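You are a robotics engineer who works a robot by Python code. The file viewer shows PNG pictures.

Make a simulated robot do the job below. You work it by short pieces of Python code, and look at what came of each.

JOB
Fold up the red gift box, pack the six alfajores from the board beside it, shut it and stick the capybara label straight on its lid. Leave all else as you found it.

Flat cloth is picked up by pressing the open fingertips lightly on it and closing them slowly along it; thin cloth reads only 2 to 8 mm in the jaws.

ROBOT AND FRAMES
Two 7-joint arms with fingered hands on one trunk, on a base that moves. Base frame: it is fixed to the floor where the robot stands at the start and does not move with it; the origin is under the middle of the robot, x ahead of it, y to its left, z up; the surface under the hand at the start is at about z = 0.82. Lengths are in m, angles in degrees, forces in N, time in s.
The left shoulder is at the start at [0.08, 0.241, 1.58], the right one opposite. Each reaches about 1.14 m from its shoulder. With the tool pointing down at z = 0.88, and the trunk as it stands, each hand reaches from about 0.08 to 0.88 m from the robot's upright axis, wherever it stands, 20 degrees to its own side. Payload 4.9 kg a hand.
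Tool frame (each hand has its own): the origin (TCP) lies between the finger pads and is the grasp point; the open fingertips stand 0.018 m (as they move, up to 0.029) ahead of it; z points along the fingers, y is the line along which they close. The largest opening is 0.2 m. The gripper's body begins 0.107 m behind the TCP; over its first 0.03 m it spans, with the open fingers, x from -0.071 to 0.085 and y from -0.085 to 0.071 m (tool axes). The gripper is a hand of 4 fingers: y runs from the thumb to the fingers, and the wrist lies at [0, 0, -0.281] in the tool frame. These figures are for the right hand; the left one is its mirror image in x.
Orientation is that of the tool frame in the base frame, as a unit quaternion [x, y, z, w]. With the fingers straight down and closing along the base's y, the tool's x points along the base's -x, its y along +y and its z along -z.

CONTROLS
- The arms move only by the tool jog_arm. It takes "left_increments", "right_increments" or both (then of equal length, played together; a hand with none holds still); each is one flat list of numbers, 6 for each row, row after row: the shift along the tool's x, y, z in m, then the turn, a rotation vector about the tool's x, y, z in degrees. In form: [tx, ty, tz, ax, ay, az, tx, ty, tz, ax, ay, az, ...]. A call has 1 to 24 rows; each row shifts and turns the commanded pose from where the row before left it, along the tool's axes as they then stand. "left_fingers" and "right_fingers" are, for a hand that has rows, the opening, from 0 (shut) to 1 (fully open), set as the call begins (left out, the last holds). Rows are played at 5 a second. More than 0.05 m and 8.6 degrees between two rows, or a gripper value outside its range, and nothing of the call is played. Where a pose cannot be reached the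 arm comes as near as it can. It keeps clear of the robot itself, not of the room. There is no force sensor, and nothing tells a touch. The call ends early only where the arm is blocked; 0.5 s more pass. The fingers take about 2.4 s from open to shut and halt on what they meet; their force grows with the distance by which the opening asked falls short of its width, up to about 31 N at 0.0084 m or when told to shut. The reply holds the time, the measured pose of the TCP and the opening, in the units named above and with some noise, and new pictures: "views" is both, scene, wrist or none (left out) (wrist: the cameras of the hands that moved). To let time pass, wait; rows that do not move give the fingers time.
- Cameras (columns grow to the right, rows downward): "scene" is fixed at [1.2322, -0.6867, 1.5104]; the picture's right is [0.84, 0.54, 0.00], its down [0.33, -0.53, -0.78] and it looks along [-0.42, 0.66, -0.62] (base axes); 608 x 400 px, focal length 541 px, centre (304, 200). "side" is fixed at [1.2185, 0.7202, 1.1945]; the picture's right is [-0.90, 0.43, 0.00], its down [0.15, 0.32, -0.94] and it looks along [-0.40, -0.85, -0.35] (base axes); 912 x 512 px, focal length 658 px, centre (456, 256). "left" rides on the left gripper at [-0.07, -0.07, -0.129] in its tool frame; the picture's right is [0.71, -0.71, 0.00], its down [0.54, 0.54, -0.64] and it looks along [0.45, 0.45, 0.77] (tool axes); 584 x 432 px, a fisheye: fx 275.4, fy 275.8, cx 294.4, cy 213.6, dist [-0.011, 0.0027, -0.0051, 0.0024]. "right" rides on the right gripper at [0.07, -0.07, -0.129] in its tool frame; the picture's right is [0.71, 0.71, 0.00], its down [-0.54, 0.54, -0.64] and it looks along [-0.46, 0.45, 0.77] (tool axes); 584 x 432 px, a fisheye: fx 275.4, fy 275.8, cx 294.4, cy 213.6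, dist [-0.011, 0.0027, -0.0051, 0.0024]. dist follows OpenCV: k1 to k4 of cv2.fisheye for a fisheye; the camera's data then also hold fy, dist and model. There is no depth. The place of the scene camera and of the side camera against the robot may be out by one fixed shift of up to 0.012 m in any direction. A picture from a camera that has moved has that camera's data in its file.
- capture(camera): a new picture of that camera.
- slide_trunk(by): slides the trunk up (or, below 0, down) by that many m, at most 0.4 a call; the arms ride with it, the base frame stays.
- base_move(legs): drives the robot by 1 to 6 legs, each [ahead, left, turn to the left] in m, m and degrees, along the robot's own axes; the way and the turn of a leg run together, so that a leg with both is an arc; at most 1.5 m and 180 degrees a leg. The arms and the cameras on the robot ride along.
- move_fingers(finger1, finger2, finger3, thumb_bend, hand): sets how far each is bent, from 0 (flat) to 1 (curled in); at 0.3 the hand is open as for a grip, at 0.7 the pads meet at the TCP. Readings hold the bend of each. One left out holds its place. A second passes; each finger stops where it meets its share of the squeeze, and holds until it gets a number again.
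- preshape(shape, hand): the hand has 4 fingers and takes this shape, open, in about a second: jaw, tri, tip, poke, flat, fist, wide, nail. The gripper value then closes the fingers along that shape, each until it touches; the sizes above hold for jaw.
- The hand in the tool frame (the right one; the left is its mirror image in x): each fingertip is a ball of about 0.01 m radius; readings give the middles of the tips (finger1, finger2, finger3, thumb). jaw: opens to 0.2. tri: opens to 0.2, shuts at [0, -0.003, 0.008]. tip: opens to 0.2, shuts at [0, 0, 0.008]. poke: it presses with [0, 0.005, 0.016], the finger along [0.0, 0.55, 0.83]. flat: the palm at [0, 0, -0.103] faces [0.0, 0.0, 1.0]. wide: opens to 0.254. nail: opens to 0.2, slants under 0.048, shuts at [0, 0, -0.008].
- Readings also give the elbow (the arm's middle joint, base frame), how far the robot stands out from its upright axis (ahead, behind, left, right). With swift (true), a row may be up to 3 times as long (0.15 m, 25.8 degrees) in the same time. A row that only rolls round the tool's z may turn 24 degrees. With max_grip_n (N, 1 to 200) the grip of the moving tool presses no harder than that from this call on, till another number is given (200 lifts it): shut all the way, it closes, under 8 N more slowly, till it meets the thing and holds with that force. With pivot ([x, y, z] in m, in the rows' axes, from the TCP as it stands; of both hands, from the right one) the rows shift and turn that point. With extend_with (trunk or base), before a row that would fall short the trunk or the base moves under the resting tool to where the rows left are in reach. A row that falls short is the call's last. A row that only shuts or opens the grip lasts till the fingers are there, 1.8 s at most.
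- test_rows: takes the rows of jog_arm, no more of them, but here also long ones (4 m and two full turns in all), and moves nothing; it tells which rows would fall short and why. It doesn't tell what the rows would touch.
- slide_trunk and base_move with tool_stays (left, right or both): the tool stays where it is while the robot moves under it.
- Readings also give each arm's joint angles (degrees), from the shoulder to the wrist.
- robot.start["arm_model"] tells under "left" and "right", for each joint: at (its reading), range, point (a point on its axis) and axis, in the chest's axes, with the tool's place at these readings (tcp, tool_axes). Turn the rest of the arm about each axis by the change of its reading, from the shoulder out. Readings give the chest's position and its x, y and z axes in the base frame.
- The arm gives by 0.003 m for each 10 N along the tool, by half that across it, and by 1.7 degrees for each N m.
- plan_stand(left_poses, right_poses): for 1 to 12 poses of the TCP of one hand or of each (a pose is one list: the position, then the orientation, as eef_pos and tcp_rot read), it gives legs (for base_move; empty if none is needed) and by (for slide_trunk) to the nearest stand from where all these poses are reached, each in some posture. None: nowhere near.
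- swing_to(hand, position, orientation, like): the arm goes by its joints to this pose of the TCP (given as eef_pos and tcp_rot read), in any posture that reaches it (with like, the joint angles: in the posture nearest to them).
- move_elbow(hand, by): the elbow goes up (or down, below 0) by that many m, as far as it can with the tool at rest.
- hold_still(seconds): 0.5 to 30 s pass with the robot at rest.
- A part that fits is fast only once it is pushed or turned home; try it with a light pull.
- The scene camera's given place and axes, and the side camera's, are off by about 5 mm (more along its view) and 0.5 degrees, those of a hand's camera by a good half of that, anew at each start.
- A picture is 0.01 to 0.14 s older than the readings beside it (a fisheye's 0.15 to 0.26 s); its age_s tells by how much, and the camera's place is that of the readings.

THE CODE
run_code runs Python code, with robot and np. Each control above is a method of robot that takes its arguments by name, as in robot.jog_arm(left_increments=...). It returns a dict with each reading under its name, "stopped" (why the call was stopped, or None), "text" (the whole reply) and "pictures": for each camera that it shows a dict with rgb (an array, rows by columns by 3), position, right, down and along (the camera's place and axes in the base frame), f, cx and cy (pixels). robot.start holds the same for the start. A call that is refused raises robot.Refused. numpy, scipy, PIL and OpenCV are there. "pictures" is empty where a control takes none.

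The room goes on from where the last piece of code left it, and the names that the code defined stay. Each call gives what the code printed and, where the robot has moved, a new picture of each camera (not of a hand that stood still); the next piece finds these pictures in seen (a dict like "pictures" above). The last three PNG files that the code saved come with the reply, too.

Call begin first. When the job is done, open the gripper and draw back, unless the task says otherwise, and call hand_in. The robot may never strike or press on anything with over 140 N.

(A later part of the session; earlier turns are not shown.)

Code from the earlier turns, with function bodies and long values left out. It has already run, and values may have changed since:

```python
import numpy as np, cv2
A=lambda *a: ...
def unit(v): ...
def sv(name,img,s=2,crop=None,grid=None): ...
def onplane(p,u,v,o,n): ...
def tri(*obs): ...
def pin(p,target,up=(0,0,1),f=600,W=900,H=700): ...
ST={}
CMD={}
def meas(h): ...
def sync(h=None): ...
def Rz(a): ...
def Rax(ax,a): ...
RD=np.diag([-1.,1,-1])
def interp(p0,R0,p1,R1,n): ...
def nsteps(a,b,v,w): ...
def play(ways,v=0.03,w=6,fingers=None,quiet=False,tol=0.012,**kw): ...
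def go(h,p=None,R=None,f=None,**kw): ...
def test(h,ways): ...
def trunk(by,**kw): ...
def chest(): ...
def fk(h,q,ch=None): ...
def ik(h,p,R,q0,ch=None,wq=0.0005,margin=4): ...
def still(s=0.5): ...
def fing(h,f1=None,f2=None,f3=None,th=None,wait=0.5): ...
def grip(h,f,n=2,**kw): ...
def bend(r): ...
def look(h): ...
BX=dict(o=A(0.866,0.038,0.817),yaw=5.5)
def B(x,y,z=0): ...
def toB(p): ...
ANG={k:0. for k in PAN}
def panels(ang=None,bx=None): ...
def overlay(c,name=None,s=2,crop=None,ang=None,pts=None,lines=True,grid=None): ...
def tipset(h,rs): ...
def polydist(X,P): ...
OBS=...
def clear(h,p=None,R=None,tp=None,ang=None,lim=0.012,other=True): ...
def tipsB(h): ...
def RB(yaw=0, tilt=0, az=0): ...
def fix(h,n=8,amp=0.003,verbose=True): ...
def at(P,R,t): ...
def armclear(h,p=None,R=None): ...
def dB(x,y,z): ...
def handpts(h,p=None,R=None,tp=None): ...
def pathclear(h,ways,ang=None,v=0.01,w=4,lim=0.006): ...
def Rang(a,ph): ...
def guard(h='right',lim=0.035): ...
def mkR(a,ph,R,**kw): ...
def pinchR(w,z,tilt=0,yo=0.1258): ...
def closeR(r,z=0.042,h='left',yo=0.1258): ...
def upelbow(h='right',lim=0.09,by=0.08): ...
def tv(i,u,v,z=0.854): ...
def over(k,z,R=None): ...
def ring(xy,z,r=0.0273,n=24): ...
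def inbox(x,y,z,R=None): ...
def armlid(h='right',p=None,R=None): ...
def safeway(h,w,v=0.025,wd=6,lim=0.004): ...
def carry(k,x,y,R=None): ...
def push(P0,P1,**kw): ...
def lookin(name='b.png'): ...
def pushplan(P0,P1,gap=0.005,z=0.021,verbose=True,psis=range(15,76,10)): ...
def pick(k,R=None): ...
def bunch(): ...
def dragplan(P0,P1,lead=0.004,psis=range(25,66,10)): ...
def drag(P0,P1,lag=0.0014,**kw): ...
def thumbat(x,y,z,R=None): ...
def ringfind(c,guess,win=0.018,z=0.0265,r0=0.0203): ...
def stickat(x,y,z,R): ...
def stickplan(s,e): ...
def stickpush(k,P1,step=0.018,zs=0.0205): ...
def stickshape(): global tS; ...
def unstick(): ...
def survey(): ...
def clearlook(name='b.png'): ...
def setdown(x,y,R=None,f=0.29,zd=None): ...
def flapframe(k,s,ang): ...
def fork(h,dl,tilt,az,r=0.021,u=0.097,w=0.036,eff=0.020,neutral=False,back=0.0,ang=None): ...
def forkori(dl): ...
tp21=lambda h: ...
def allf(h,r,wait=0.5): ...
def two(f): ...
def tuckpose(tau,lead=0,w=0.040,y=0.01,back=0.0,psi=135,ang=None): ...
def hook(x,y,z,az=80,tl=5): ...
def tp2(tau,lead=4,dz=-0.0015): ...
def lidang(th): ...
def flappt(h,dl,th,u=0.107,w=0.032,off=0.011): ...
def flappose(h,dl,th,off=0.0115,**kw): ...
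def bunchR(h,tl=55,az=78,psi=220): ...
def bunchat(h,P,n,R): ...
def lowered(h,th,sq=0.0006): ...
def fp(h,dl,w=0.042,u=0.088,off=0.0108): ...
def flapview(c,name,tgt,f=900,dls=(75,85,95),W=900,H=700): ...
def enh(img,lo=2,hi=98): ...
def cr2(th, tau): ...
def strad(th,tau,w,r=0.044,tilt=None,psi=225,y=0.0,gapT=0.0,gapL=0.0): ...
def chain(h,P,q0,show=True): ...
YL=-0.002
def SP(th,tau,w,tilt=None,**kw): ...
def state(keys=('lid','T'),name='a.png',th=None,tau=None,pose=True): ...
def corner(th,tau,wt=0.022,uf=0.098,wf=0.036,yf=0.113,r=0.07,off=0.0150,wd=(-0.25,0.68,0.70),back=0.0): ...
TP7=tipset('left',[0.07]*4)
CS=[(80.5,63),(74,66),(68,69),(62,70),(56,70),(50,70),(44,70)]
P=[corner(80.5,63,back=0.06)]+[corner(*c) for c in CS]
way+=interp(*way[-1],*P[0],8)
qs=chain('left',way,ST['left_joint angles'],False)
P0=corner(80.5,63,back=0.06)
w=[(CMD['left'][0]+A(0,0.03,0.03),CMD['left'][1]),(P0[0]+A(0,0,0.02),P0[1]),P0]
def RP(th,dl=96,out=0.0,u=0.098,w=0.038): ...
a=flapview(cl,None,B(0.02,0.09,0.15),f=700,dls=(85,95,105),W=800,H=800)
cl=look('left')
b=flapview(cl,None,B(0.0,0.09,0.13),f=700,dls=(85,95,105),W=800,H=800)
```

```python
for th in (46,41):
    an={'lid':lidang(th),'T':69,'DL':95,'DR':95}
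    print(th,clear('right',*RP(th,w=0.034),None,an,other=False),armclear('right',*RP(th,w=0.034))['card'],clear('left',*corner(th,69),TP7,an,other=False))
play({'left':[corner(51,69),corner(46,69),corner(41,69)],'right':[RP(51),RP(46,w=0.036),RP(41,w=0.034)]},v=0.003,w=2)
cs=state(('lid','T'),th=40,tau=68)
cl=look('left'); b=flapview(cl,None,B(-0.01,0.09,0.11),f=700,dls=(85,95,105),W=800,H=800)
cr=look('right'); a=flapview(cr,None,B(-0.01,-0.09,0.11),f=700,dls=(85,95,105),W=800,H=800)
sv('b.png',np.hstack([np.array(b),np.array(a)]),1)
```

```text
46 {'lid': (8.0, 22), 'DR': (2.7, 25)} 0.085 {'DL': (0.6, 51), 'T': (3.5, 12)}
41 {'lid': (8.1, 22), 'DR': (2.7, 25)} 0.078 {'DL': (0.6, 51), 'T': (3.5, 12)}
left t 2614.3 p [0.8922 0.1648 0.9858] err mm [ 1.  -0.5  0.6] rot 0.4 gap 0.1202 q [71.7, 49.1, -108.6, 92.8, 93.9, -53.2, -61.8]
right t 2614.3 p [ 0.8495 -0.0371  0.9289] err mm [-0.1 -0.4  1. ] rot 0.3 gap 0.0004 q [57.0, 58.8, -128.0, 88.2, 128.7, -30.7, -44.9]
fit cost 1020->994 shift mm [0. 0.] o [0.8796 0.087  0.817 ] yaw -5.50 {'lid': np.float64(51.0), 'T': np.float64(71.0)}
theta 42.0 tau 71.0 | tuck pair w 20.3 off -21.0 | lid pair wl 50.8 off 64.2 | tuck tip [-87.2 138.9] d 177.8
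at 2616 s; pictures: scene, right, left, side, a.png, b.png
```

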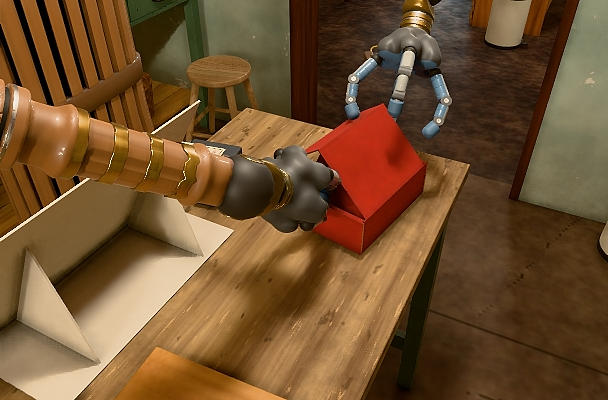

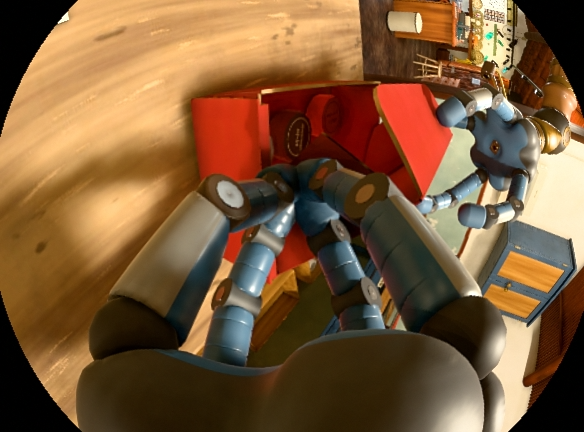

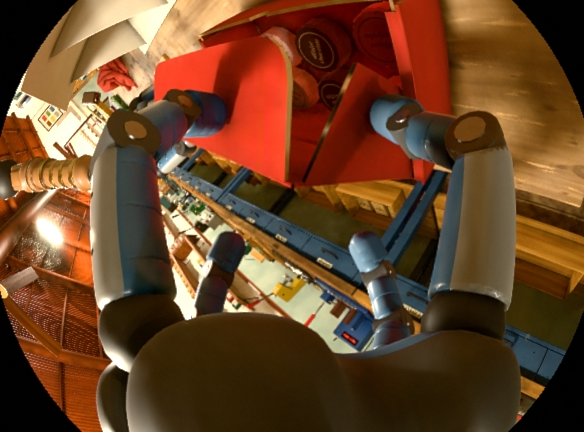

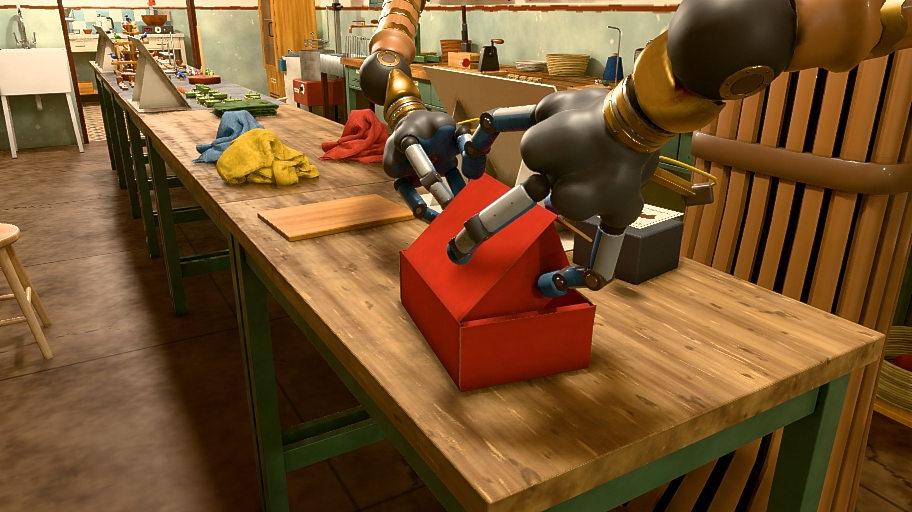

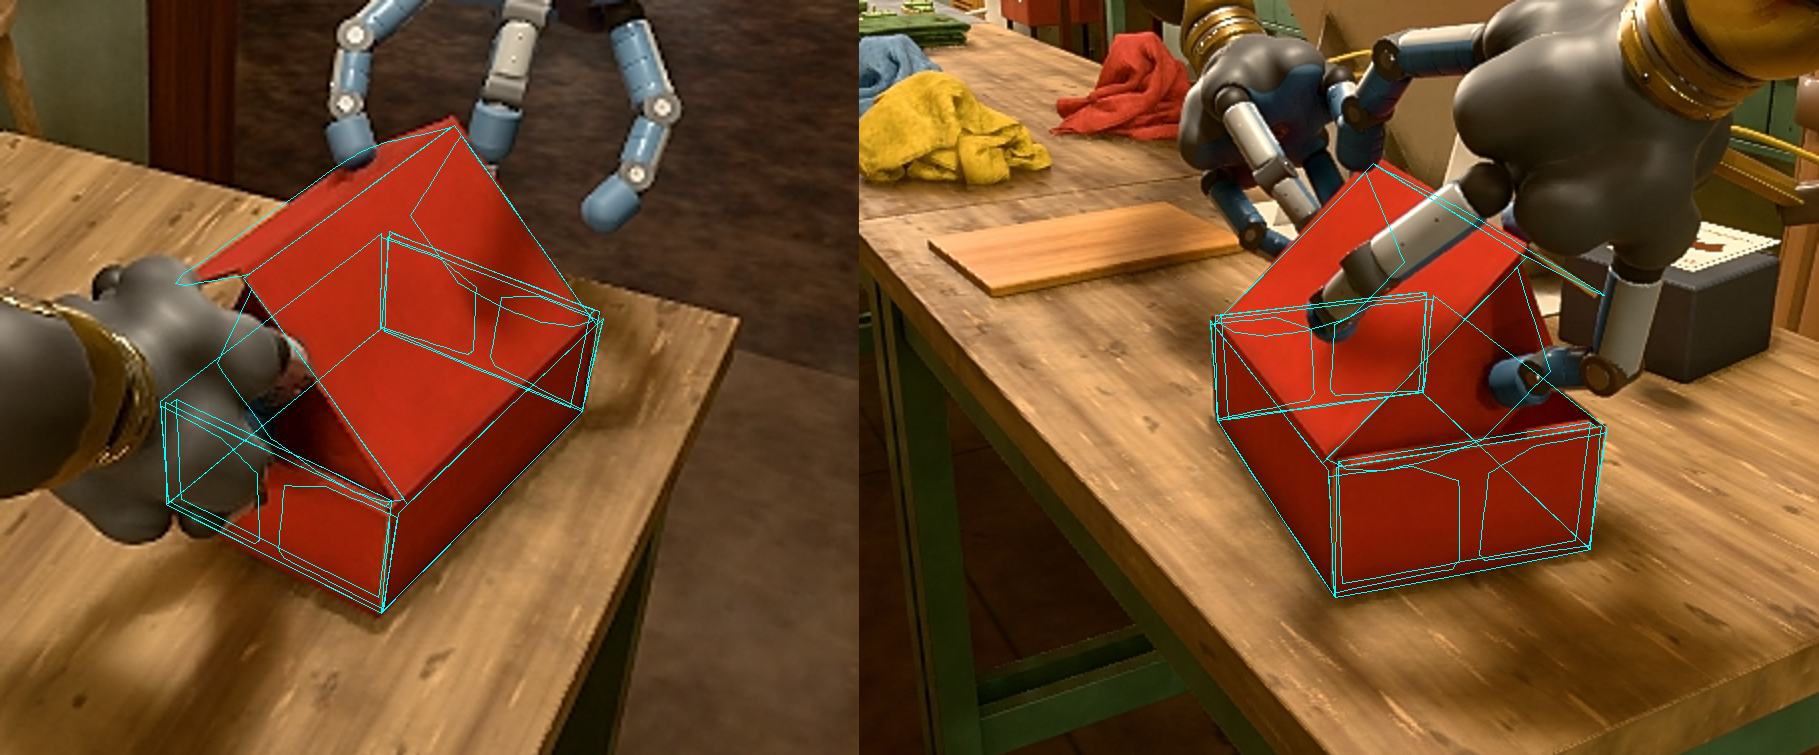

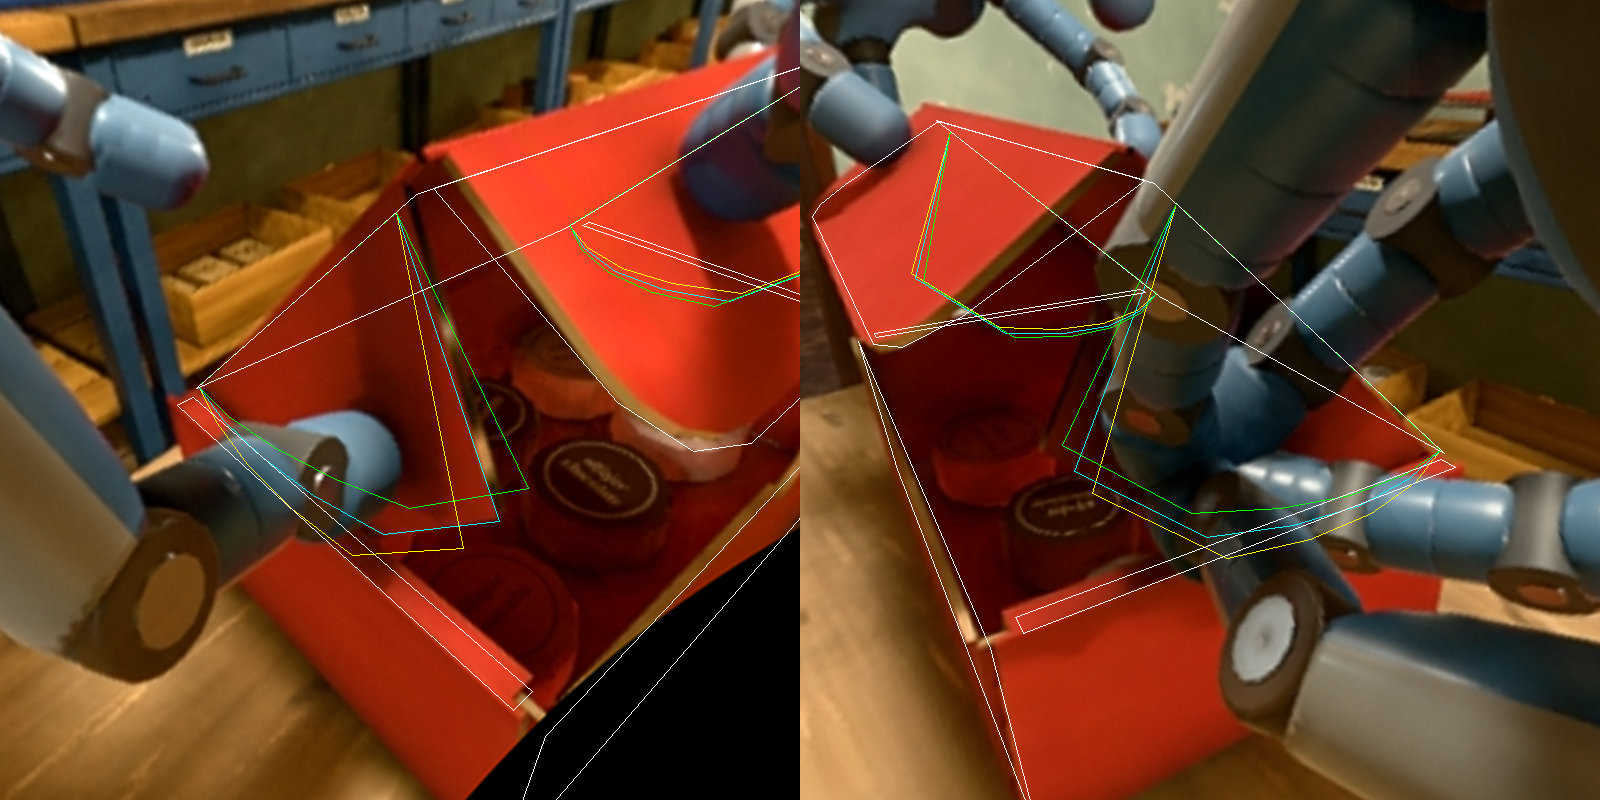

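```python
p,R=CMD['right']
w=[(p+dB(0.0,-0.03,0.004),R),(p+dB(0.04,-0.08,0.0),R)]
print([armclear('right',*x)['card'] for x in w]); test('right',w)
play({'right':w},v=0.008); guard(); still(0.5)
crA=look('right'); clA=look('left'); print(toB(crA['position']),toB(clA['position']))
pvR=pin(crA,B(-0.01,-0.104,0.10),f=1300,W=1100,H=1000); sv('b.png',pvR['rgb'],1,grid=50)
overlay(pvR,'c.png',1)
pvL=pin(clA,B(-0.04,0.1,0.125),f=900,W=1000,H=1000); sv('a.png',pvL['rgb'],1,grid=50)
```

```text
[0.073, 0.081]
every row is in reach
right fingertips at the last pose, as now bent (base frame): [[0.875, -0.108, 0.929], [0.887, -0.11, 0.928], [0.888, -0.116, 0.917], [0.876, -0.117, 0.92]]
right t 2618.9 p [ 0.8814 -0.1209  0.9256] err mm [-0.3 -0.7 -2.3] rot 0.2 gap 0.0004 q [62.3, 59.4, -125.5, 82.1, 132.2, -41.1, -52.5]
[-0.0572 -0.3202  0.1924] [-0.1137  0.1847  0.2131]
at 2621 s; pictures: scene, right, side, b.png, c.png, a.png
```

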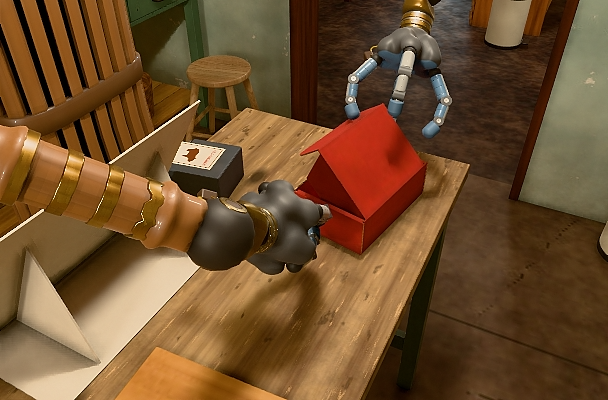

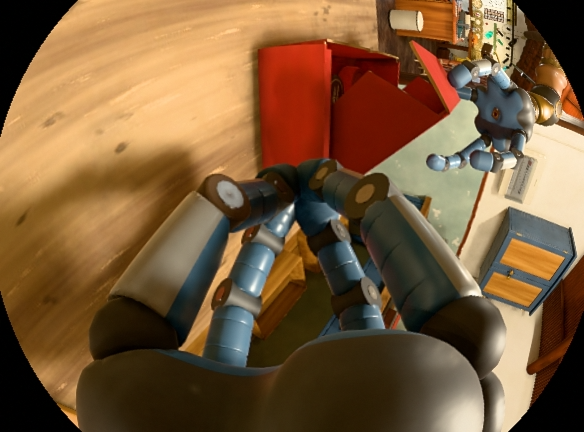

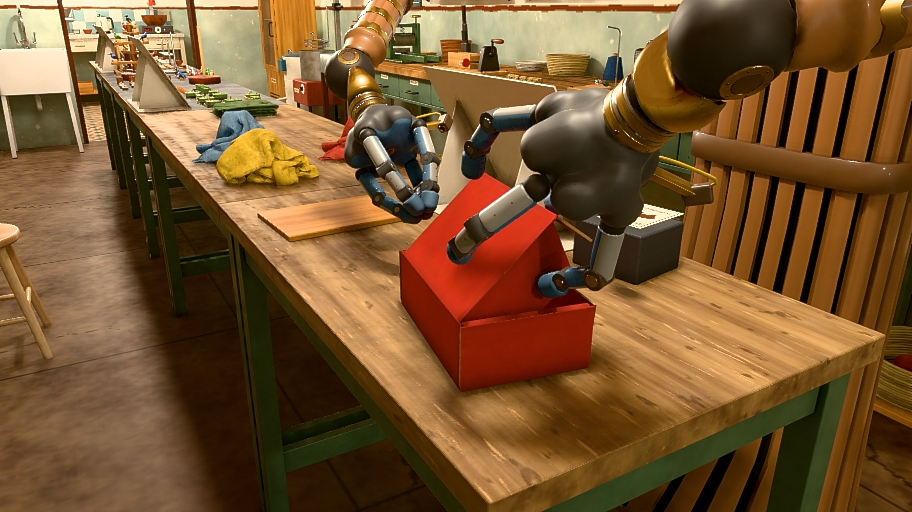

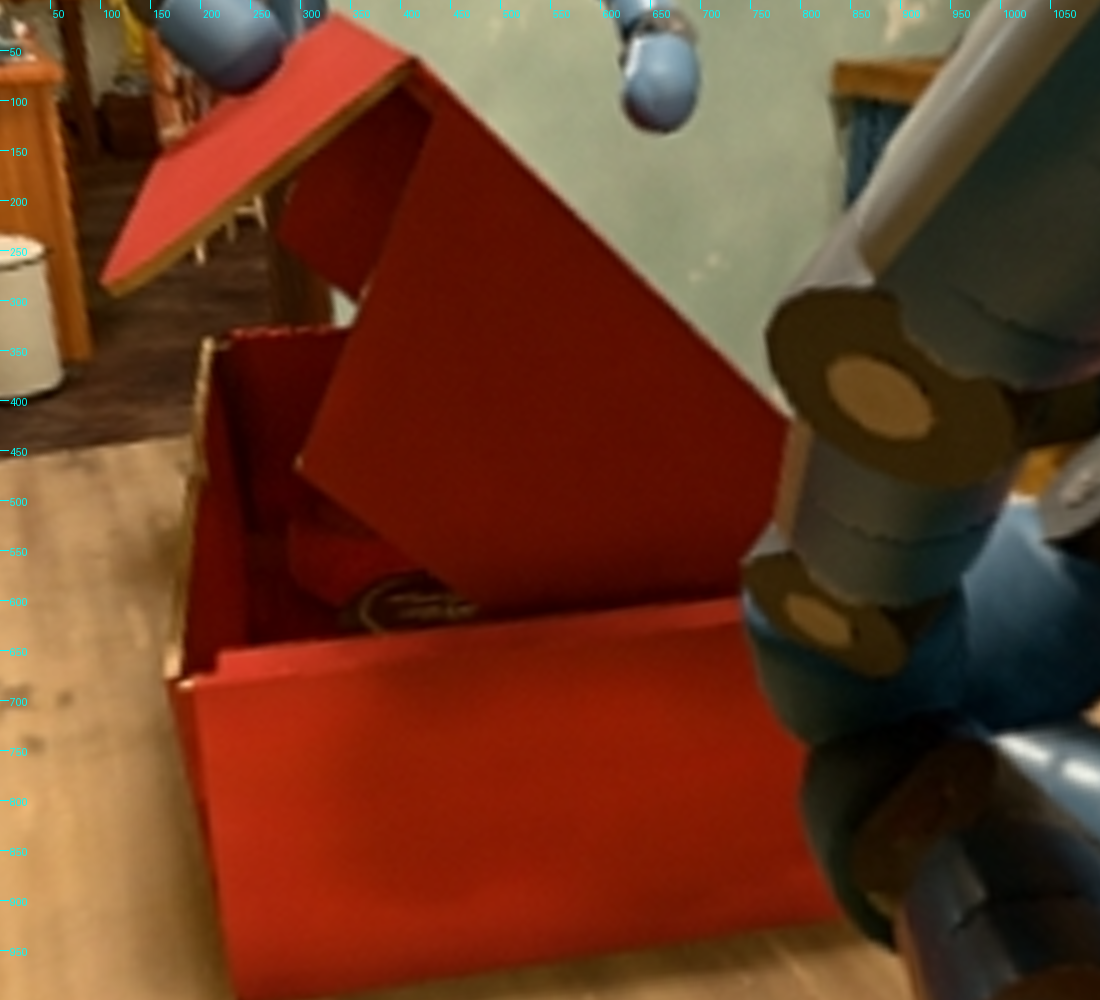

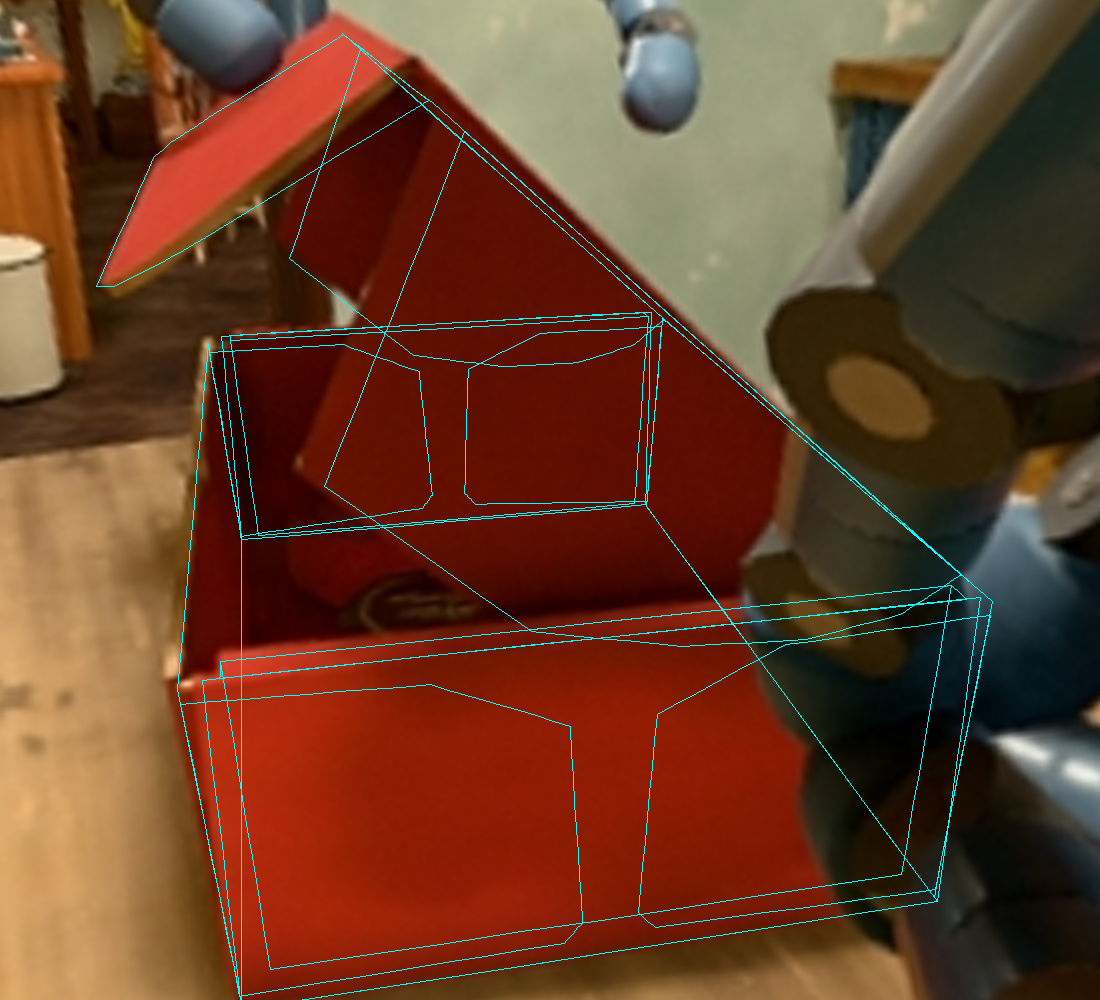

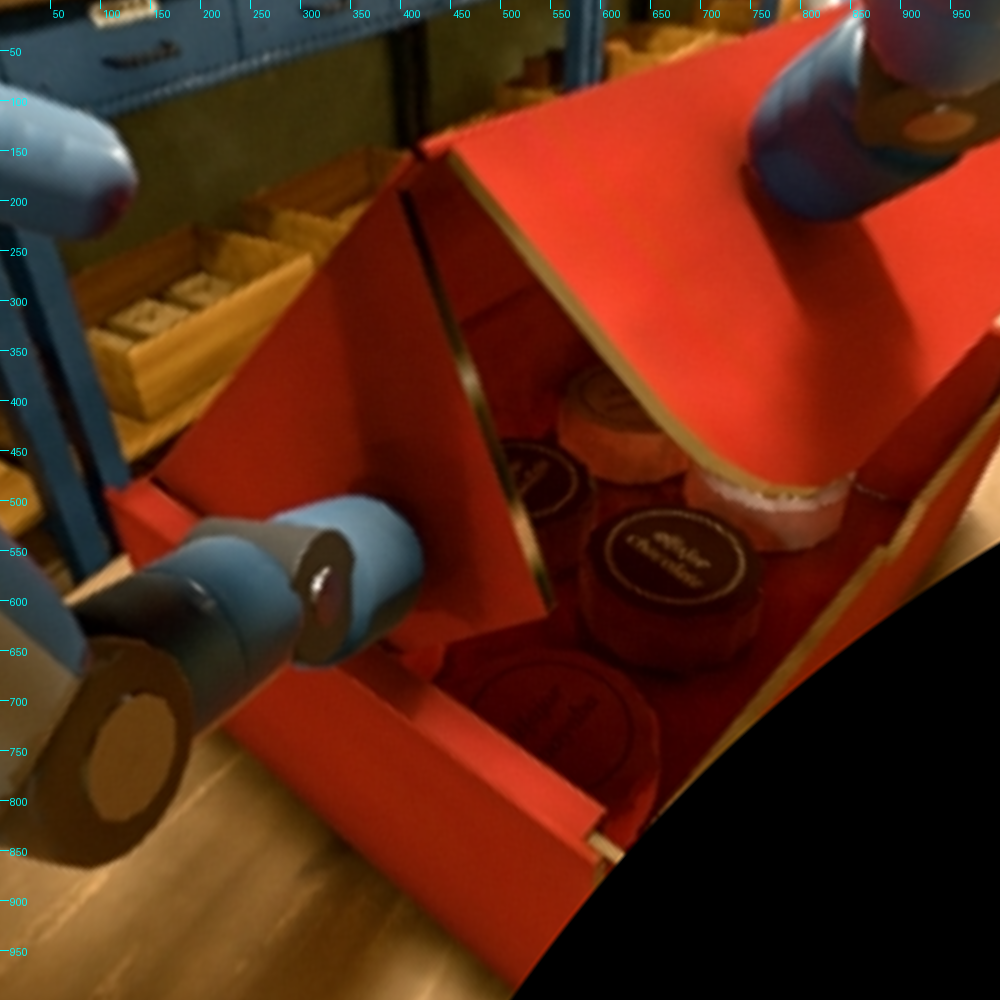

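```python
ny=dB(0,1,0)
def py(c,u,v,y): return np.round(toB(onplane(c,u,v,B(0,y,0),ny))*1000,1)
X,e=tri((pvR,337,14),(pvL,423,148)); print('left crease corner',toB(X)*1000,e)
X,e=tri((pvR,208,340),(pvL,622,860)); print('F top left',toB(X)*1000,e)
X,e=tri((pvR,278,240),(pvL,552,608)); print('left flap corner',toB(X)*1000,e)
for dy in (0,-0.002):
    print('dy',dy)
    print(' crease R',py(pvR,414,64,-0.102+dy),' tuck edge',py(pvR,200,232,-0.100+dy),' tip R',py(pvR,104,286,-0.082+dy),' tip L',py(pvR,163,160,0.082+dy),'F top R',py(pvR,173,675,-0.113+dy),'F top L',py(pvR,208,340,0.113+dy))
    print(' lid edge',py(pvR,785,422,-0.104+dy),py(pvR,500,148,-0.104+dy),'floor front R',py(pvR,236,995,-0.1145+dy))
    print(' L: crease',py(pvL,452,152,0.100+dy),'tuck edge',py(pvL,670,443,0.100+dy),'tip',py(pvL,820,492,0.082+dy),'hinge',py(pvL,155,472,0.104+dy),'lid corner',py(pvL,423,148,0.104+dy))
print(np.round(np.array(cr2(42,71)[:2])*1000,1))
```

```text
left crease corner [-30.3129 103.2416 177.2912] [0.0008, 0.0008]
F top left [-77.6589 111.5912  75.7691] [0.0011, 0.0011]
left flap corner [-52.9263 101.3929 109.843 ] [0.0007, 0.0007]
dy 0
 crease R [ -31.8 -102.   176.7]  tuck edge [ -67.7 -100.   151. ]  tip R [-85.9 -82.  138.8]  tip L [-84.6  82.  137.9] F top R [ -79.4 -113.    76.7] F top L [-78.8 113.   75.1]
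 lid edge [  35.2 -104.   111.8] [ -18.4 -104.   163.5] floor front R [ -75.1 -114.5    5.3]
 L: crease [-31.9 100.  177.2] tuck edge [-68.4 100.  148.8] tip [-82.6  82.  137.7] hinge [ 71.6 104.   78.8] lid corner [-30.8 104.  178.4]
dy -0.002
 crease R [ -32.  -104.   176.8]  tuck edge [ -67.6 -102.   151.3]  tip R [-85.6 -84.  139.2]  tip L [-84.5  80.  138.2] F top R [ -79.1 -115.    77.9] F top L [-78.7 111.   75.7]
 lid edge [  34.3 -106.   112.6] [ -18.8 -106.   163.7] floor front R [ -74.9 -116.5    7.1]
 L: crease [-30.   98.  176.3] tuck edge [-67.3  98.  147.2] tip [-82.   80.  136.2] hinge [ 76.2 102.   75.5] lid corner [-28.7 102.  177.5]
[[ 78.3  73.9]
 [-29.5 170.9]]
at 2621 s; pictures: none, as the robot has not moved
```

```python
ANG.update(K=89.0,T=78); ANG['lid']=lidang(43.5)
rS=0.122; zS=float(np.interp(rS,[0.11,0.149],[0.006,-0.016]))
TS=tipset('right',[(rS,zS)]*4)
def stop(x=0.0875,z=0.024,psi=45,tilt=0,az=0,y=-0.002):
    R=RB(psi,tilt,az); T=TS@R.T; i=np.argsort(T@dB(1,0,0))[:2]
    return B(x,y,z)-T[i].mean(0),R
def armpts(h,q):
    _,_,pts=fk(h,q); return np.r_[np.linspace(pts[3],pts[5],12),np.linspace(pts[1],pts[3],8)],np.r_[[.055]*12,[.07]*8]
print('now',ST['right_joint angles'])
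for psi in (315,45,135):
    p,R=stop(psi=psi)
    print(psi,np.round(p,3),clear('right',p,R,TS,other=False,lim=0.02))
    CM=CMD['right']; p1=B(0.19,-0.20,0.16)
    way=interp(*CM,p1,R,10); way+=interp(p1,R,p+dB(0.03,0,0.06),R,4)+[(p,R)]
    qs=chain('right',way,ST['right_joint angles'],False)
    print('   ',[np.round(q).tolist() for q in qs[3::3]],np.round(qs[-1]),np.round(fk('right',qs[-1])[2][3],2),np.linalg.norm(fk('right',qs[-1])[0]-p))
print(np.round(fk('right',ST['right_joint angles'])[2][1],3))
```

```text
now [62.3, 59.5, -125.5, 82.1, 132.1, -41.1, -52.4]
315 [1.052 0.068 0.84 ] {'base': (14.5, 12), 'K': (1.1, 51), 'KL': (19.9, 12), 'KR': (16.3, 51), 'R': (17.8, 51), 'Li': (18.8, 12), 'Ri': (15.7, 51), 'lid': (14.6, 7), 'table': (12.5, 12)}
    [[43.0, 79.0, -134.0, 86.0, 126.0, -26.0, -24.0], [27.0, 89.0, -143.0, 84.0, 120.0, -26.0, -2.0], [17.0, 91.0, -143.0, 75.0, 110.0, -40.0, 14.0], [0.0, 77.0, -137.0, 48.0, 115.0, -48.0, 9.0]] [ -14.   62. -130.   19.  120.  -52.   -2.] [ 0.76 -0.11  1.36] 2.7709861857811228e-06
45 [1.052 0.068 0.84 ] {'base': (14.5, 12), 'K': (1.1, 25), 'KL': (19.9, 25), 'KR': (16.3, 12), 'R': (17.8, 12), 'Li': (18.8, 25), 'Ri': (15.7, 12), 'lid': (14.6, 20), 'table': (12.5, 12)}
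    [[43.0, 71.0, -123.0, 75.0, 121.0, -49.0, -62.0], [32.0, 79.0, -126.0, 74.0, 111.0, -50.0, -68.0], [24.0, 84.0, -130.0, 75.0, 95.0, -50.0, -72.0], [4.0, 73.0, -124.0, 48.0, 100.0, -54.0, -78.0]] [ -12.   60. -117.   19.  106.  -54.  -91.] [ 0.76 -0.11  1.36] 2.908728432335327e-06
135 [1.052 0.068 0.84 ] {'base': (14.5, 25), 'K': (1.1, 25), 'KL': (19.9, 38), 'KR': (16.3, 25), 'R': (17.8, 25), 'Li': (18.8, 38), 'Ri': (15.7, 25), 'lid': (14.6, 33), 'table': (12.5, 12)}
    [[34.0, 64.0, -113.0, 55.0, 124.0, -73.0, -106.0], [26.0, 72.0, -116.0, 58.0, 109.0, -72.0, -139.0], [28.0, 79.0, -122.0, 75.0, 87.0, -56.0, -162.0], [6.0, 70.0, -116.0, 48.0, 92.0, -57.0, -168.0]] [  -4.   62. -114.   34.   90.  -53. -168.] [ 0.79 -0.16  1.37] 0.00951927300940001
[ 0.413 -0.266  1.592]
at 2621 s; pictures: none, as the robot has not moved
```

```python
def SP(th,tau,w,tilt=None,psi=135,**kw): return strad(th,tau,w,r=0.06,tilt=tilt,y=YL,psi=psi,**kw)[:2]
RHO=0.0145
cp,cR=chest()
for dz in (0,-0.06,-0.10):
  ch=(cp+A(0,0,dz),cR)
  for tl,y in ((0,-0.002),(10,-0.015)):
    p,R=stop(psi=45,tilt=tl,az=-90,y=y,z=0.034 if tl else 0.024)
    q,e=ik('right',p,R,[30,65,-115,60,105,-55,-75],ch)
    _,_,pts=fk('right',q,ch); Xr=np.r_[np.linspace(pts[3],pts[5],12),np.linspace(pts[1],pts[3],8)]; rr=np.r_[[.055]*12,[.07]*8]
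    Xh,rh=handpts('right',p,R,TS); Xr=np.r_[Xr,Xh]; rr=np.r_[rr,rh]
    out=[]
    for s in [(44,78,0.03),(38,101,0.045),(25,101,0.04),(12,95,0.012)]:
        pl,Rl=SP(*s); ql,el=ik('left',pl,Rl,[45,65,-120,110,50,-70,-70],ch); _,_,pts2=fk('left',ql,ch)
        Y,sr=handpts('left',pl,Rl,tipset('left',[0.06]*4)); Y=np.r_[Y,np.linspace(pts2[3],pts2[5],12)]; sr=np.r_[sr,[.055]*12]
        out.append(round(float((np.linalg.norm(Xr[:,None]-Y[None],axis=-1)-rr[:,None]-sr[None]).min()),3))
    print(dz,tl,np.round(q),'%.4f'%e,np.round(pts[3],2),'card %.3f'%(polydist(Xr,OBS['card'])-rr).min(),'gap',out,'ql',np.round(ql))
p,R=stop(psi=45,tilt=10,az=-90,y=-0.015,z=0.034); print(np.round([toB(p+R@t)*1000 for t in TS]),clear('right',p,R,TS,other=False))
for s in [(44,78,0.03),(38,101,0.045),(25,101,0.04),(12,95,0.012)]: print(s,{k:(v.tolist() if hasattr(v,'tolist') else v) for k,v in strad(*s,r=0.06)[2].items()})
```

```text
0 0 [ -12.   60. -114.   19.  103.  -54.  -91.] 0.0000 [ 0.76 -0.11  1.36] card 0.211 gap [-0.018, 0.04, 0.082, 0.049] ql [  39.   60. -119.  103.   45.  -70.  -66.]
0 10 [   4.   63. -116.   42.   97.  -45.  -85.] 0.0000 [ 0.8  -0.22  1.37] card 0.237 gap [0.045, 0.074, 0.08, 0.073] ql [  39.   60. -119.  103.   45.  -70.  -66.]
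-0.06 0 [  -1.   69. -118.   43.   95.  -56.  -76.] 0.0000 [ 0.82 -0.18  1.35] card 0.227 gap [0.008, 0.083, 0.089, 0.083] ql [  40.   64. -116.  110.   49.  -75.  -64.]
-0.06 10 [  10.   69. -117.   55.   93.  -48.  -76.] 0.0000 [ 0.83 -0.26  1.36] card 0.233 gap [0.049, 0.074, 0.08, 0.073] ql [  40.   64. -116.  110.   49.  -75.  -64.]
-0.1 0 [   2.   73. -118.   51.   94.  -57.  -72.] 0.0000 [ 0.83 -0.2   1.34] card 0.219 gap [0.016, 0.083, 0.089, 0.083] ql [  40.   67. -114.  114.   52.  -77.  -63.]
-0.1 10 [  12.   73. -117.   62.   92.  -50.  -72.] 0.0000 [ 0.84 -0.28  1.34] card 0.219 gap [0.049, 0.074, 0.08, 0.073] ql [  40.   67. -114.  114.   52.  -77.  -63.]
[[  88. -100.   19.]
 [  88.   70.   49.]
 [ 260.   70.   49.]
 [ 260. -100.   19.]] {'base': (10.3, 12), 'K': (0.7, 25), 'KR': (6.7, 12), 'R': (8.0, 12), 'Ri': (8.8, 12), 'lid': (3.0, 22), 'table': (7.5, 12)}
(44, 78, 0.03) {'tilt': -15.2, 'Pt': [-61.5, 170.0], 'Pl': [20.4, 147.7], 'wl': 54.0, 'gl': -0.0, 'D': 167.5}
(38, 101, 0.045) {'tilt': 8.4, 'Pt': [-71.8, 129.7], 'Pl': [12.1, 142.1], 'wl': 52.9, 'gl': -0.0, 'D': 157.8}
(25, 101, 0.04) {'tilt': 16.8, 'Pt': [-79.4, 100.0], 'Pl': [1.8, 124.5], 'wl': 56.7, 'gl': -0.0, 'D': 157.3}
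(12, 95, 0.012) {'tilt': 7.1, 'Pt': [-81.9, 94.0], 'Pl': [2.3, 104.4], 'wl': 66.8, 'gl': -0.0, 'D': 158.9}
at 2621 s; pictures: none, as the robot has not moved
```

```python
ANG.update(K=89.5,T=79,DL=90,DR=86); ANG['lid']=lidang(44)
f1=A(-0.07,0,0.008); pc,Rc=CMD['left']; Pv=pc+Rc@f1; print(toB(Pv)*1000)
def decomp(R):
    Q=Rz(-BX['yaw'])@R; wdir=-Q[:,2]; tl=np.degrees(np.arccos(wdir[2])); az=np.degrees(np.arctan2(wdir[1],wdir[0]))
    M=Rax([-np.sin(np.radians(az)),np.cos(np.radians(az)),0],-tl)@Q@RD.T
    return round(np.degrees(np.arctan2(M[1,0],M[0,0]))%360,1),round(tl,1),round(az,1)
print(decomp(Rc))
keys=[Rc,RB(200,30,140),RB(190,24,175),RB(160,26,150),RB(135,24,125),RB(135,3,180)]
Rs=[]
for a,b in zip(keys[:-1],keys[1:]): Rs+=[x[1] for x in interp(pc,a,pc,b,nsteps((pc,a),(pc,b),1,4))]
WAY=[(Pv-R@f1,R) for R in Rs]
for i,(p,R) in enumerate(WAY):
    if i%2: continue
    X,r=handpts('left',p,R,TP7); m=np.ones(len(X),bool); m[10:13]=False
    d={k:round(float((polydist(X[m],P)-r[m]).min()*1000)) for k,P in panels().items() if k in('lid','T','DL','Lr')}
    print(i,decomp(R),d)
qs=chain('left',WAY,ST['left_joint angles'],False); print([np.round(q).tolist() for q in qs[::5]],np.round(qs[-1]))
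```

```text
[-57.6055  45.0272 171.945 ]
(np.float64(207.3), np.float64(48.8), np.float64(107.4))
0 (np.float64(206.4), np.float64(45.8), np.float64(109.8)) {'Lr': 29, 'lid': 25, 'DL': 1, 'T': 17}
2 (np.float64(204.5), np.float64(40.2), np.float64(115.7)) {'Lr': 41, 'lid': 20, 'DL': 8, 'T': 18}
4 (np.float64(202.7), np.float64(35.3), np.float64(123.6)) {'Lr': 54, 'lid': 17, 'DL': 13, 'T': 19}
6 (np.float64(200.9), np.float64(31.4), np.float64(133.9)) {'Lr': 67, 'lid': 16, 'DL': 16, 'T': 20}
8 (np.float64(198.3), np.float64(28.2), np.float64(144.4)) {'Lr': 79, 'lid': 17, 'DL': 17, 'T': 20}
10 (np.float64(195.0), np.float64(25.5), np.float64(155.2)) {'Lr': 90, 'lid': 19, 'DL': 19, 'T': 20}
12 (np.float64(191.7), np.float64(24.1), np.float64(168.1)) {'Lr': 100, 'lid': 23, 'DL': 23, 'T': 20}
14 (np.float64(186.3), np.float64(24.3), np.float64(171.8)) {'Lr': 105, 'lid': 27, 'DL': 27, 'T': 20}
16 (np.float64(178.8), np.float64(24.9), np.float64(165.4)) {'Lr': 106, 'lid': 29, 'DL': 30, 'T': 20}
18 (np.float64(171.3), np.float64(25.4), np.float64(159.2)) {'Lr': 108, 'lid': 28, 'DL': 35, 'T': 20}
20 (np.float64(163.8), np.float64(25.8), np.float64(153.1)) {'Lr': 109, 'lid': 23, 'DL': 42, 'T': 20}
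22 (np.float64(156.4), np.float64(25.7), np.float64(146.5)) {'Lr': 111, 'lid': 21, 'DL': 49, 'T': 19}
24 (np.float64(149.3), np.float64(25.1), np.float64(139.5)) {'Lr': 110, 'lid': 22, 'DL': 55, 'T': 19}
26 (np.float64(142.1), np.float64(24.6), np.float64(132.3)) {'Lr': 110, 'lid': 26, 'DL': 54, 'T': 18}
28 (np.float64(135.0), np.float64(24.0), np.float64(125.0)) {'Lr': 110, 'lid': 25, 'DL': 52, 'T': 18}
30 (np.float64(135.0), np.float64(16.6), np.float64(127.9)) {'Lr': 112, 'lid': 24, 'DL': 54, 'T': 18}
32 (np.float64(135.0), np.float64(9.3), np.float64(135.2)) {'Lr': 113, 'lid': 19, 'DL': 55, 'T': 12}
34 (np.float64(135.0), np.float64(3.0), np.float64(-180.0)) {'Lr': 108, 'lid': 17, 'DL': 56, 'T': 3}
[[71.0, 50.0, -109.0, 95.0, 89.0, -51.0, -59.0], [71.0, 53.0, -113.0, 109.0, 58.0, -52.0, -36.0], [65.0, 53.0, -114.0, 116.0, 36.0, -65.0, -24.0], [58.0, 56.0, -115.0, 117.0, 31.0, -70.0, -27.0], [56.0, 62.0, -117.0, 117.0, 37.0, -60.0, -41.0], [52.0, 69.0, -120.0, 115.0, 48.0, -51.0, -58.0], [43.0, 74.0, -120.0, 111.0, 57.0, -54.0, -66.0]] [  31.   75. -119.  104.   64.  -66.  -63.]
at 2621 s; pictures: none, as the robot has not moved
```

```python
r=test('left',WAY[2::3]+[WAY[-1]])
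play({'left':WAY[:14]},v=0.02,w=5)
cs=state(('lid','T'),name=None)
play({'left':WAY[14:]},v=0.02,w=5)
cs=state(('lid','T','K'))
print(tipsB('left'))
cl=look('left'); print(toB(cl['position'])); pvL=pin(cl,B(-0.04,0.06,0.125),up=dB(0,-1,0.3),f=700,W=1000,H=900); overlay(pvL,'b.png',1,grid=50)
```

```text
every row is in reach
left fingertips at the last pose, as now bent (base frame): [[0.826, 0.137, 0.989], [0.818, 0.039, 0.989], [0.915, 0.029, 0.994], [0.925, 0.128, 0.993]]
left t 2623.8 p [0.8875 0.1442 1.0241] err mm [ 0.1 -0.3  0.3] rot 0.3 gap 0.12 q [57.7, 57.0, -115.5, 119.0, 29.1, -73.1, -17.5]
fit cost 1450->1071 shift mm [2. 1.] o [0.8816 0.088  0.817 ] yaw -5.65 {'lid': np.float64(46.0), 'T': np.float64(77.0)}
theta 44.5 tau 77.0 | tuck pair w 0.6 off 7.5 | lid pair wl 19.9 off 78.0 | tuck tip [-84.  140.2] d 172.3
left t 2628.9 p [0.8701 0.0835 0.9997] err mm [-0.5  0.1  0.2] rot 0.2 gap 0.1202 q [28.9, 79.2, -122.6, 105.3, 65.4, -61.6, -59.8]
fit cost 1275->678 shift mm [ 2.5 -1. ] o [0.8841 0.087  0.817 ] yaw -6.40 {'lid': np.float64(44.0), 'T': np.float64(78.0), 'K': np.float64(91.5)}
theta 44.5 tau 78.0 | tuck pair w 28.8 off 14.9 | lid pair wl 47.5 off 47.5 | tuck tip [-85.9 139.2] d 171.3
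[[-62.8883  43.1964 172.1145]
 [-63.3059 -54.5421 172.2174]
 [ 37.0494 -53.8533 177.2326]
 [ 35.7013  45.551  175.1353]]
[-0.0218  0.0959  0.3123]
at 2630 s; pictures: scene, left, side, a.png, b.png
```

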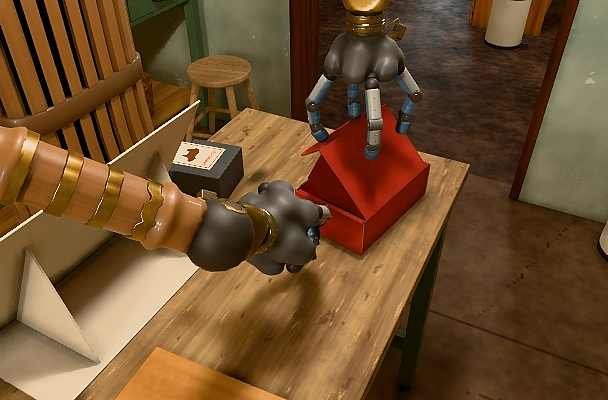

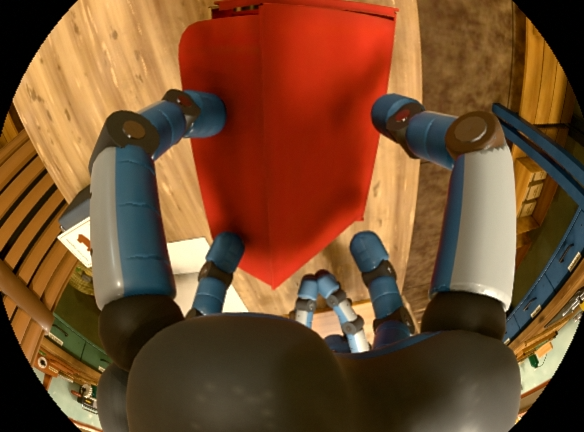

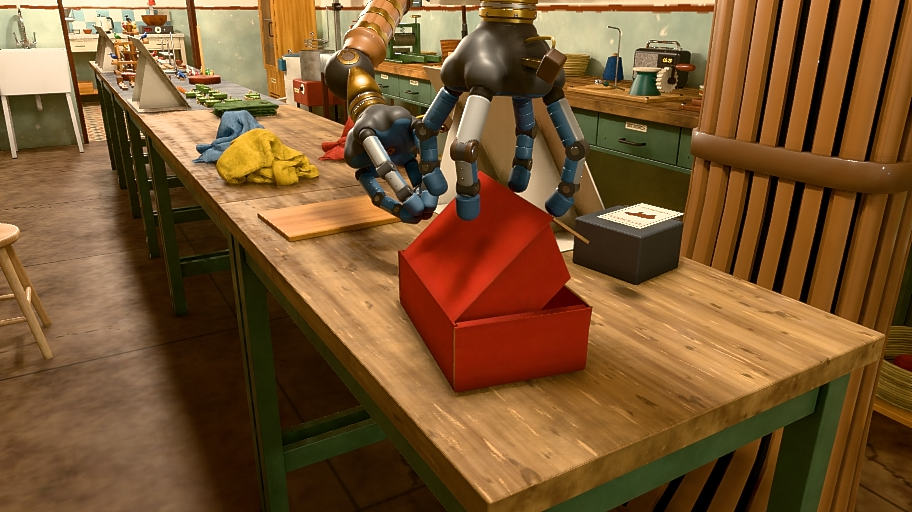

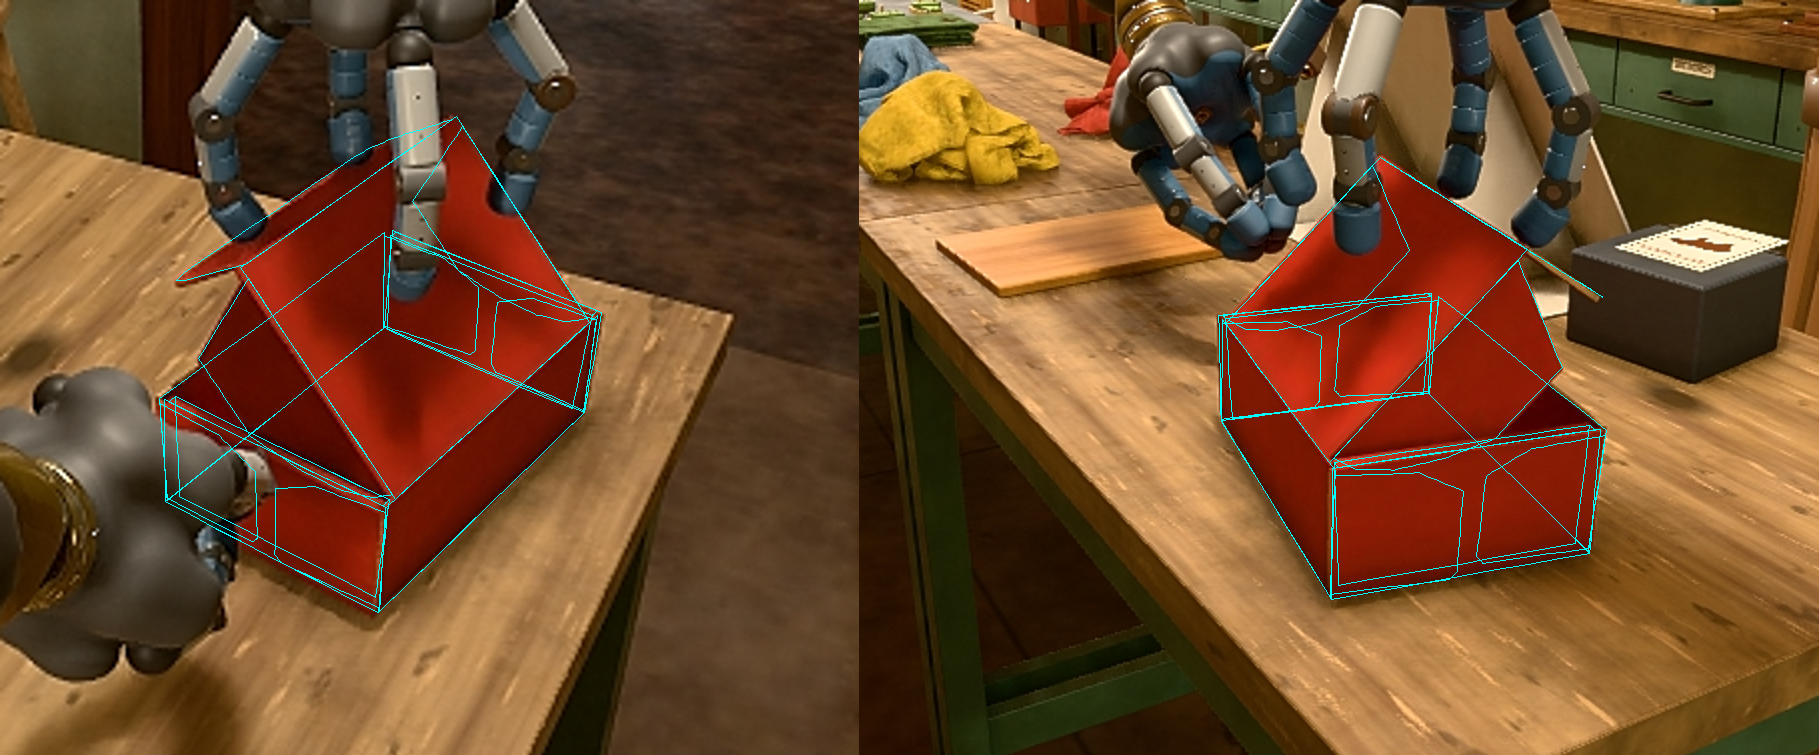

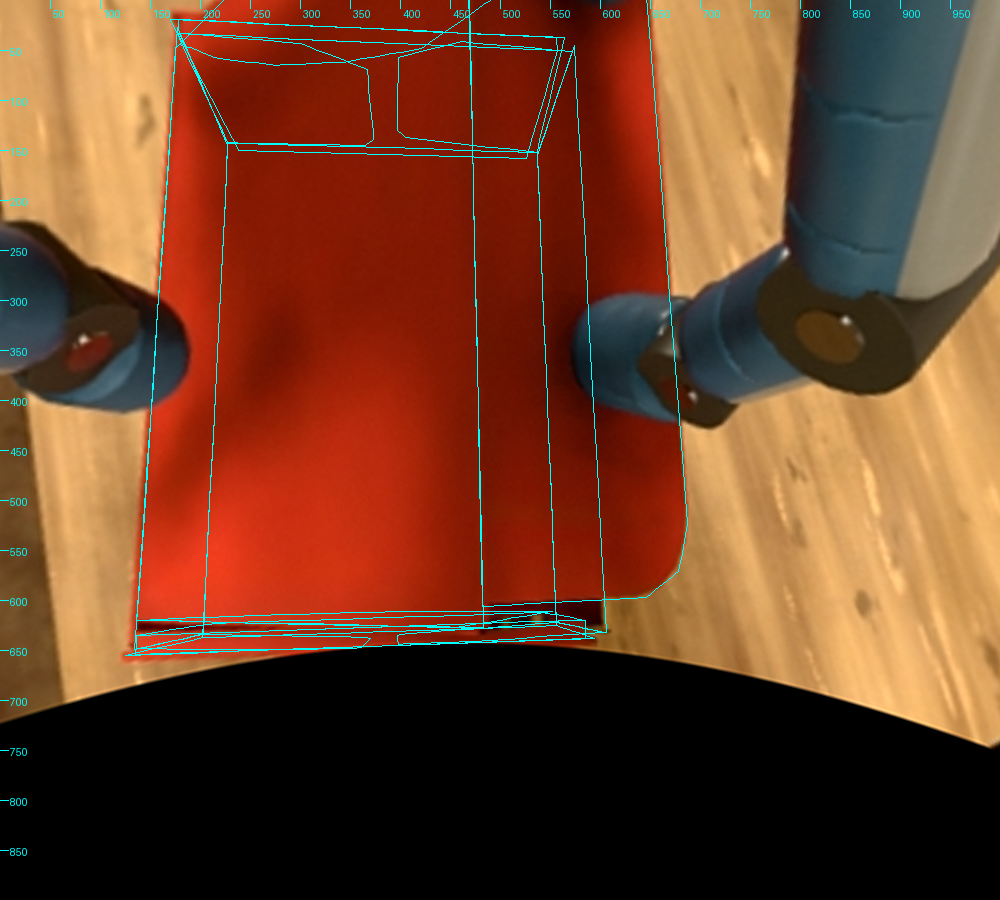

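```python
pS,RS=stop(psi=45,tilt=4,az=-90,y=-0.006,z=0.025,x=0.0875)
p1=B(0.17,-0.22,0.13)
p,R=CMD['right']
w=[(p+dB(0.05,-0.02,0.02),R),(p1,RS)]
test('right',w); print([armclear('right',*x) for x in w],pathclear('right',w))
play({'right':w},v=0.025,w=5); guard()
pl=meas('left')
trunk(-0.07,tool_stays='both'); still(0.5); sync()
print(np.round((meas('left')[0]-pl[0])*1000,1),ST['left_joint angles'],ST['right_joint angles'],ST['right_elbow'])
grip('right',1.0,n=1,max_grip_n=200); b=bend(rS); fing('right',b,b,b,b,wait=1.0); print(ST['right_fingertips'])
cs=state(('lid','T','K'))
```

```text
every row is in reach
right fingertips at the last pose, as now bent (base frame): [[1.02, -0.156, 0.937], [1.022, -0.143, 0.94], [1.035, -0.143, 0.939], [1.032, -0.156, 0.939]]
[{'q': [59.0, 60.0, -121.0, 75.0, 135.0, -48.0, -54.0], 'e': np.float64(0.0), 'card': 0.116, 'elbow': [0.67, -0.55, 1.35]}, {'q': [28.0, 83.0, -133.0, 78.0, 94.0, -43.0, -72.0], 'e': np.float64(0.0), 'card': 0.299, 'elbow': [0.83, -0.4, 1.51]}] {}
right t 2635.1 p [ 1.0286 -0.1523  0.9479] err mm [ 0.1 -1.7  0.9] rot 0.4 gap 0.0004 q [31.7, 80.0, -127.4, 80.3, 86.9, -47.9, -70.8]
trunk [-0.538, 0.302] None
[-0.1 -0.2  0.4] [30.5, 85.0, -118.4, 111.5, 70.6, -64.9, -59.2] [34.2, 86.4, -124.8, 87.8, 88.8, -51.2, -68.4] [0.8239, -0.4482, 1.4693]
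[[0.1177, -0.0001, 0.004], [0.0, 0.118, 0.0051], [-0.1179, 0.0, 0.0051], [0.0004, -0.1182, 0.004]]
fit cost 564->531 shift mm [0.5 0. ] o [0.8846 0.087  0.817 ] yaw -6.40 {'lid': np.float64(44.0), 'T': np.float64(78.0), 'K': np.float64(91.5)}
theta 44.5 tau 78.0 | tuck pair w 27.9 off 15.7 | lid pair wl 46.6 off 47.7 | tuck tip [-85.9 139.2] d 171.3
at 2641 s; pictures: scene, right, side, a.png
```

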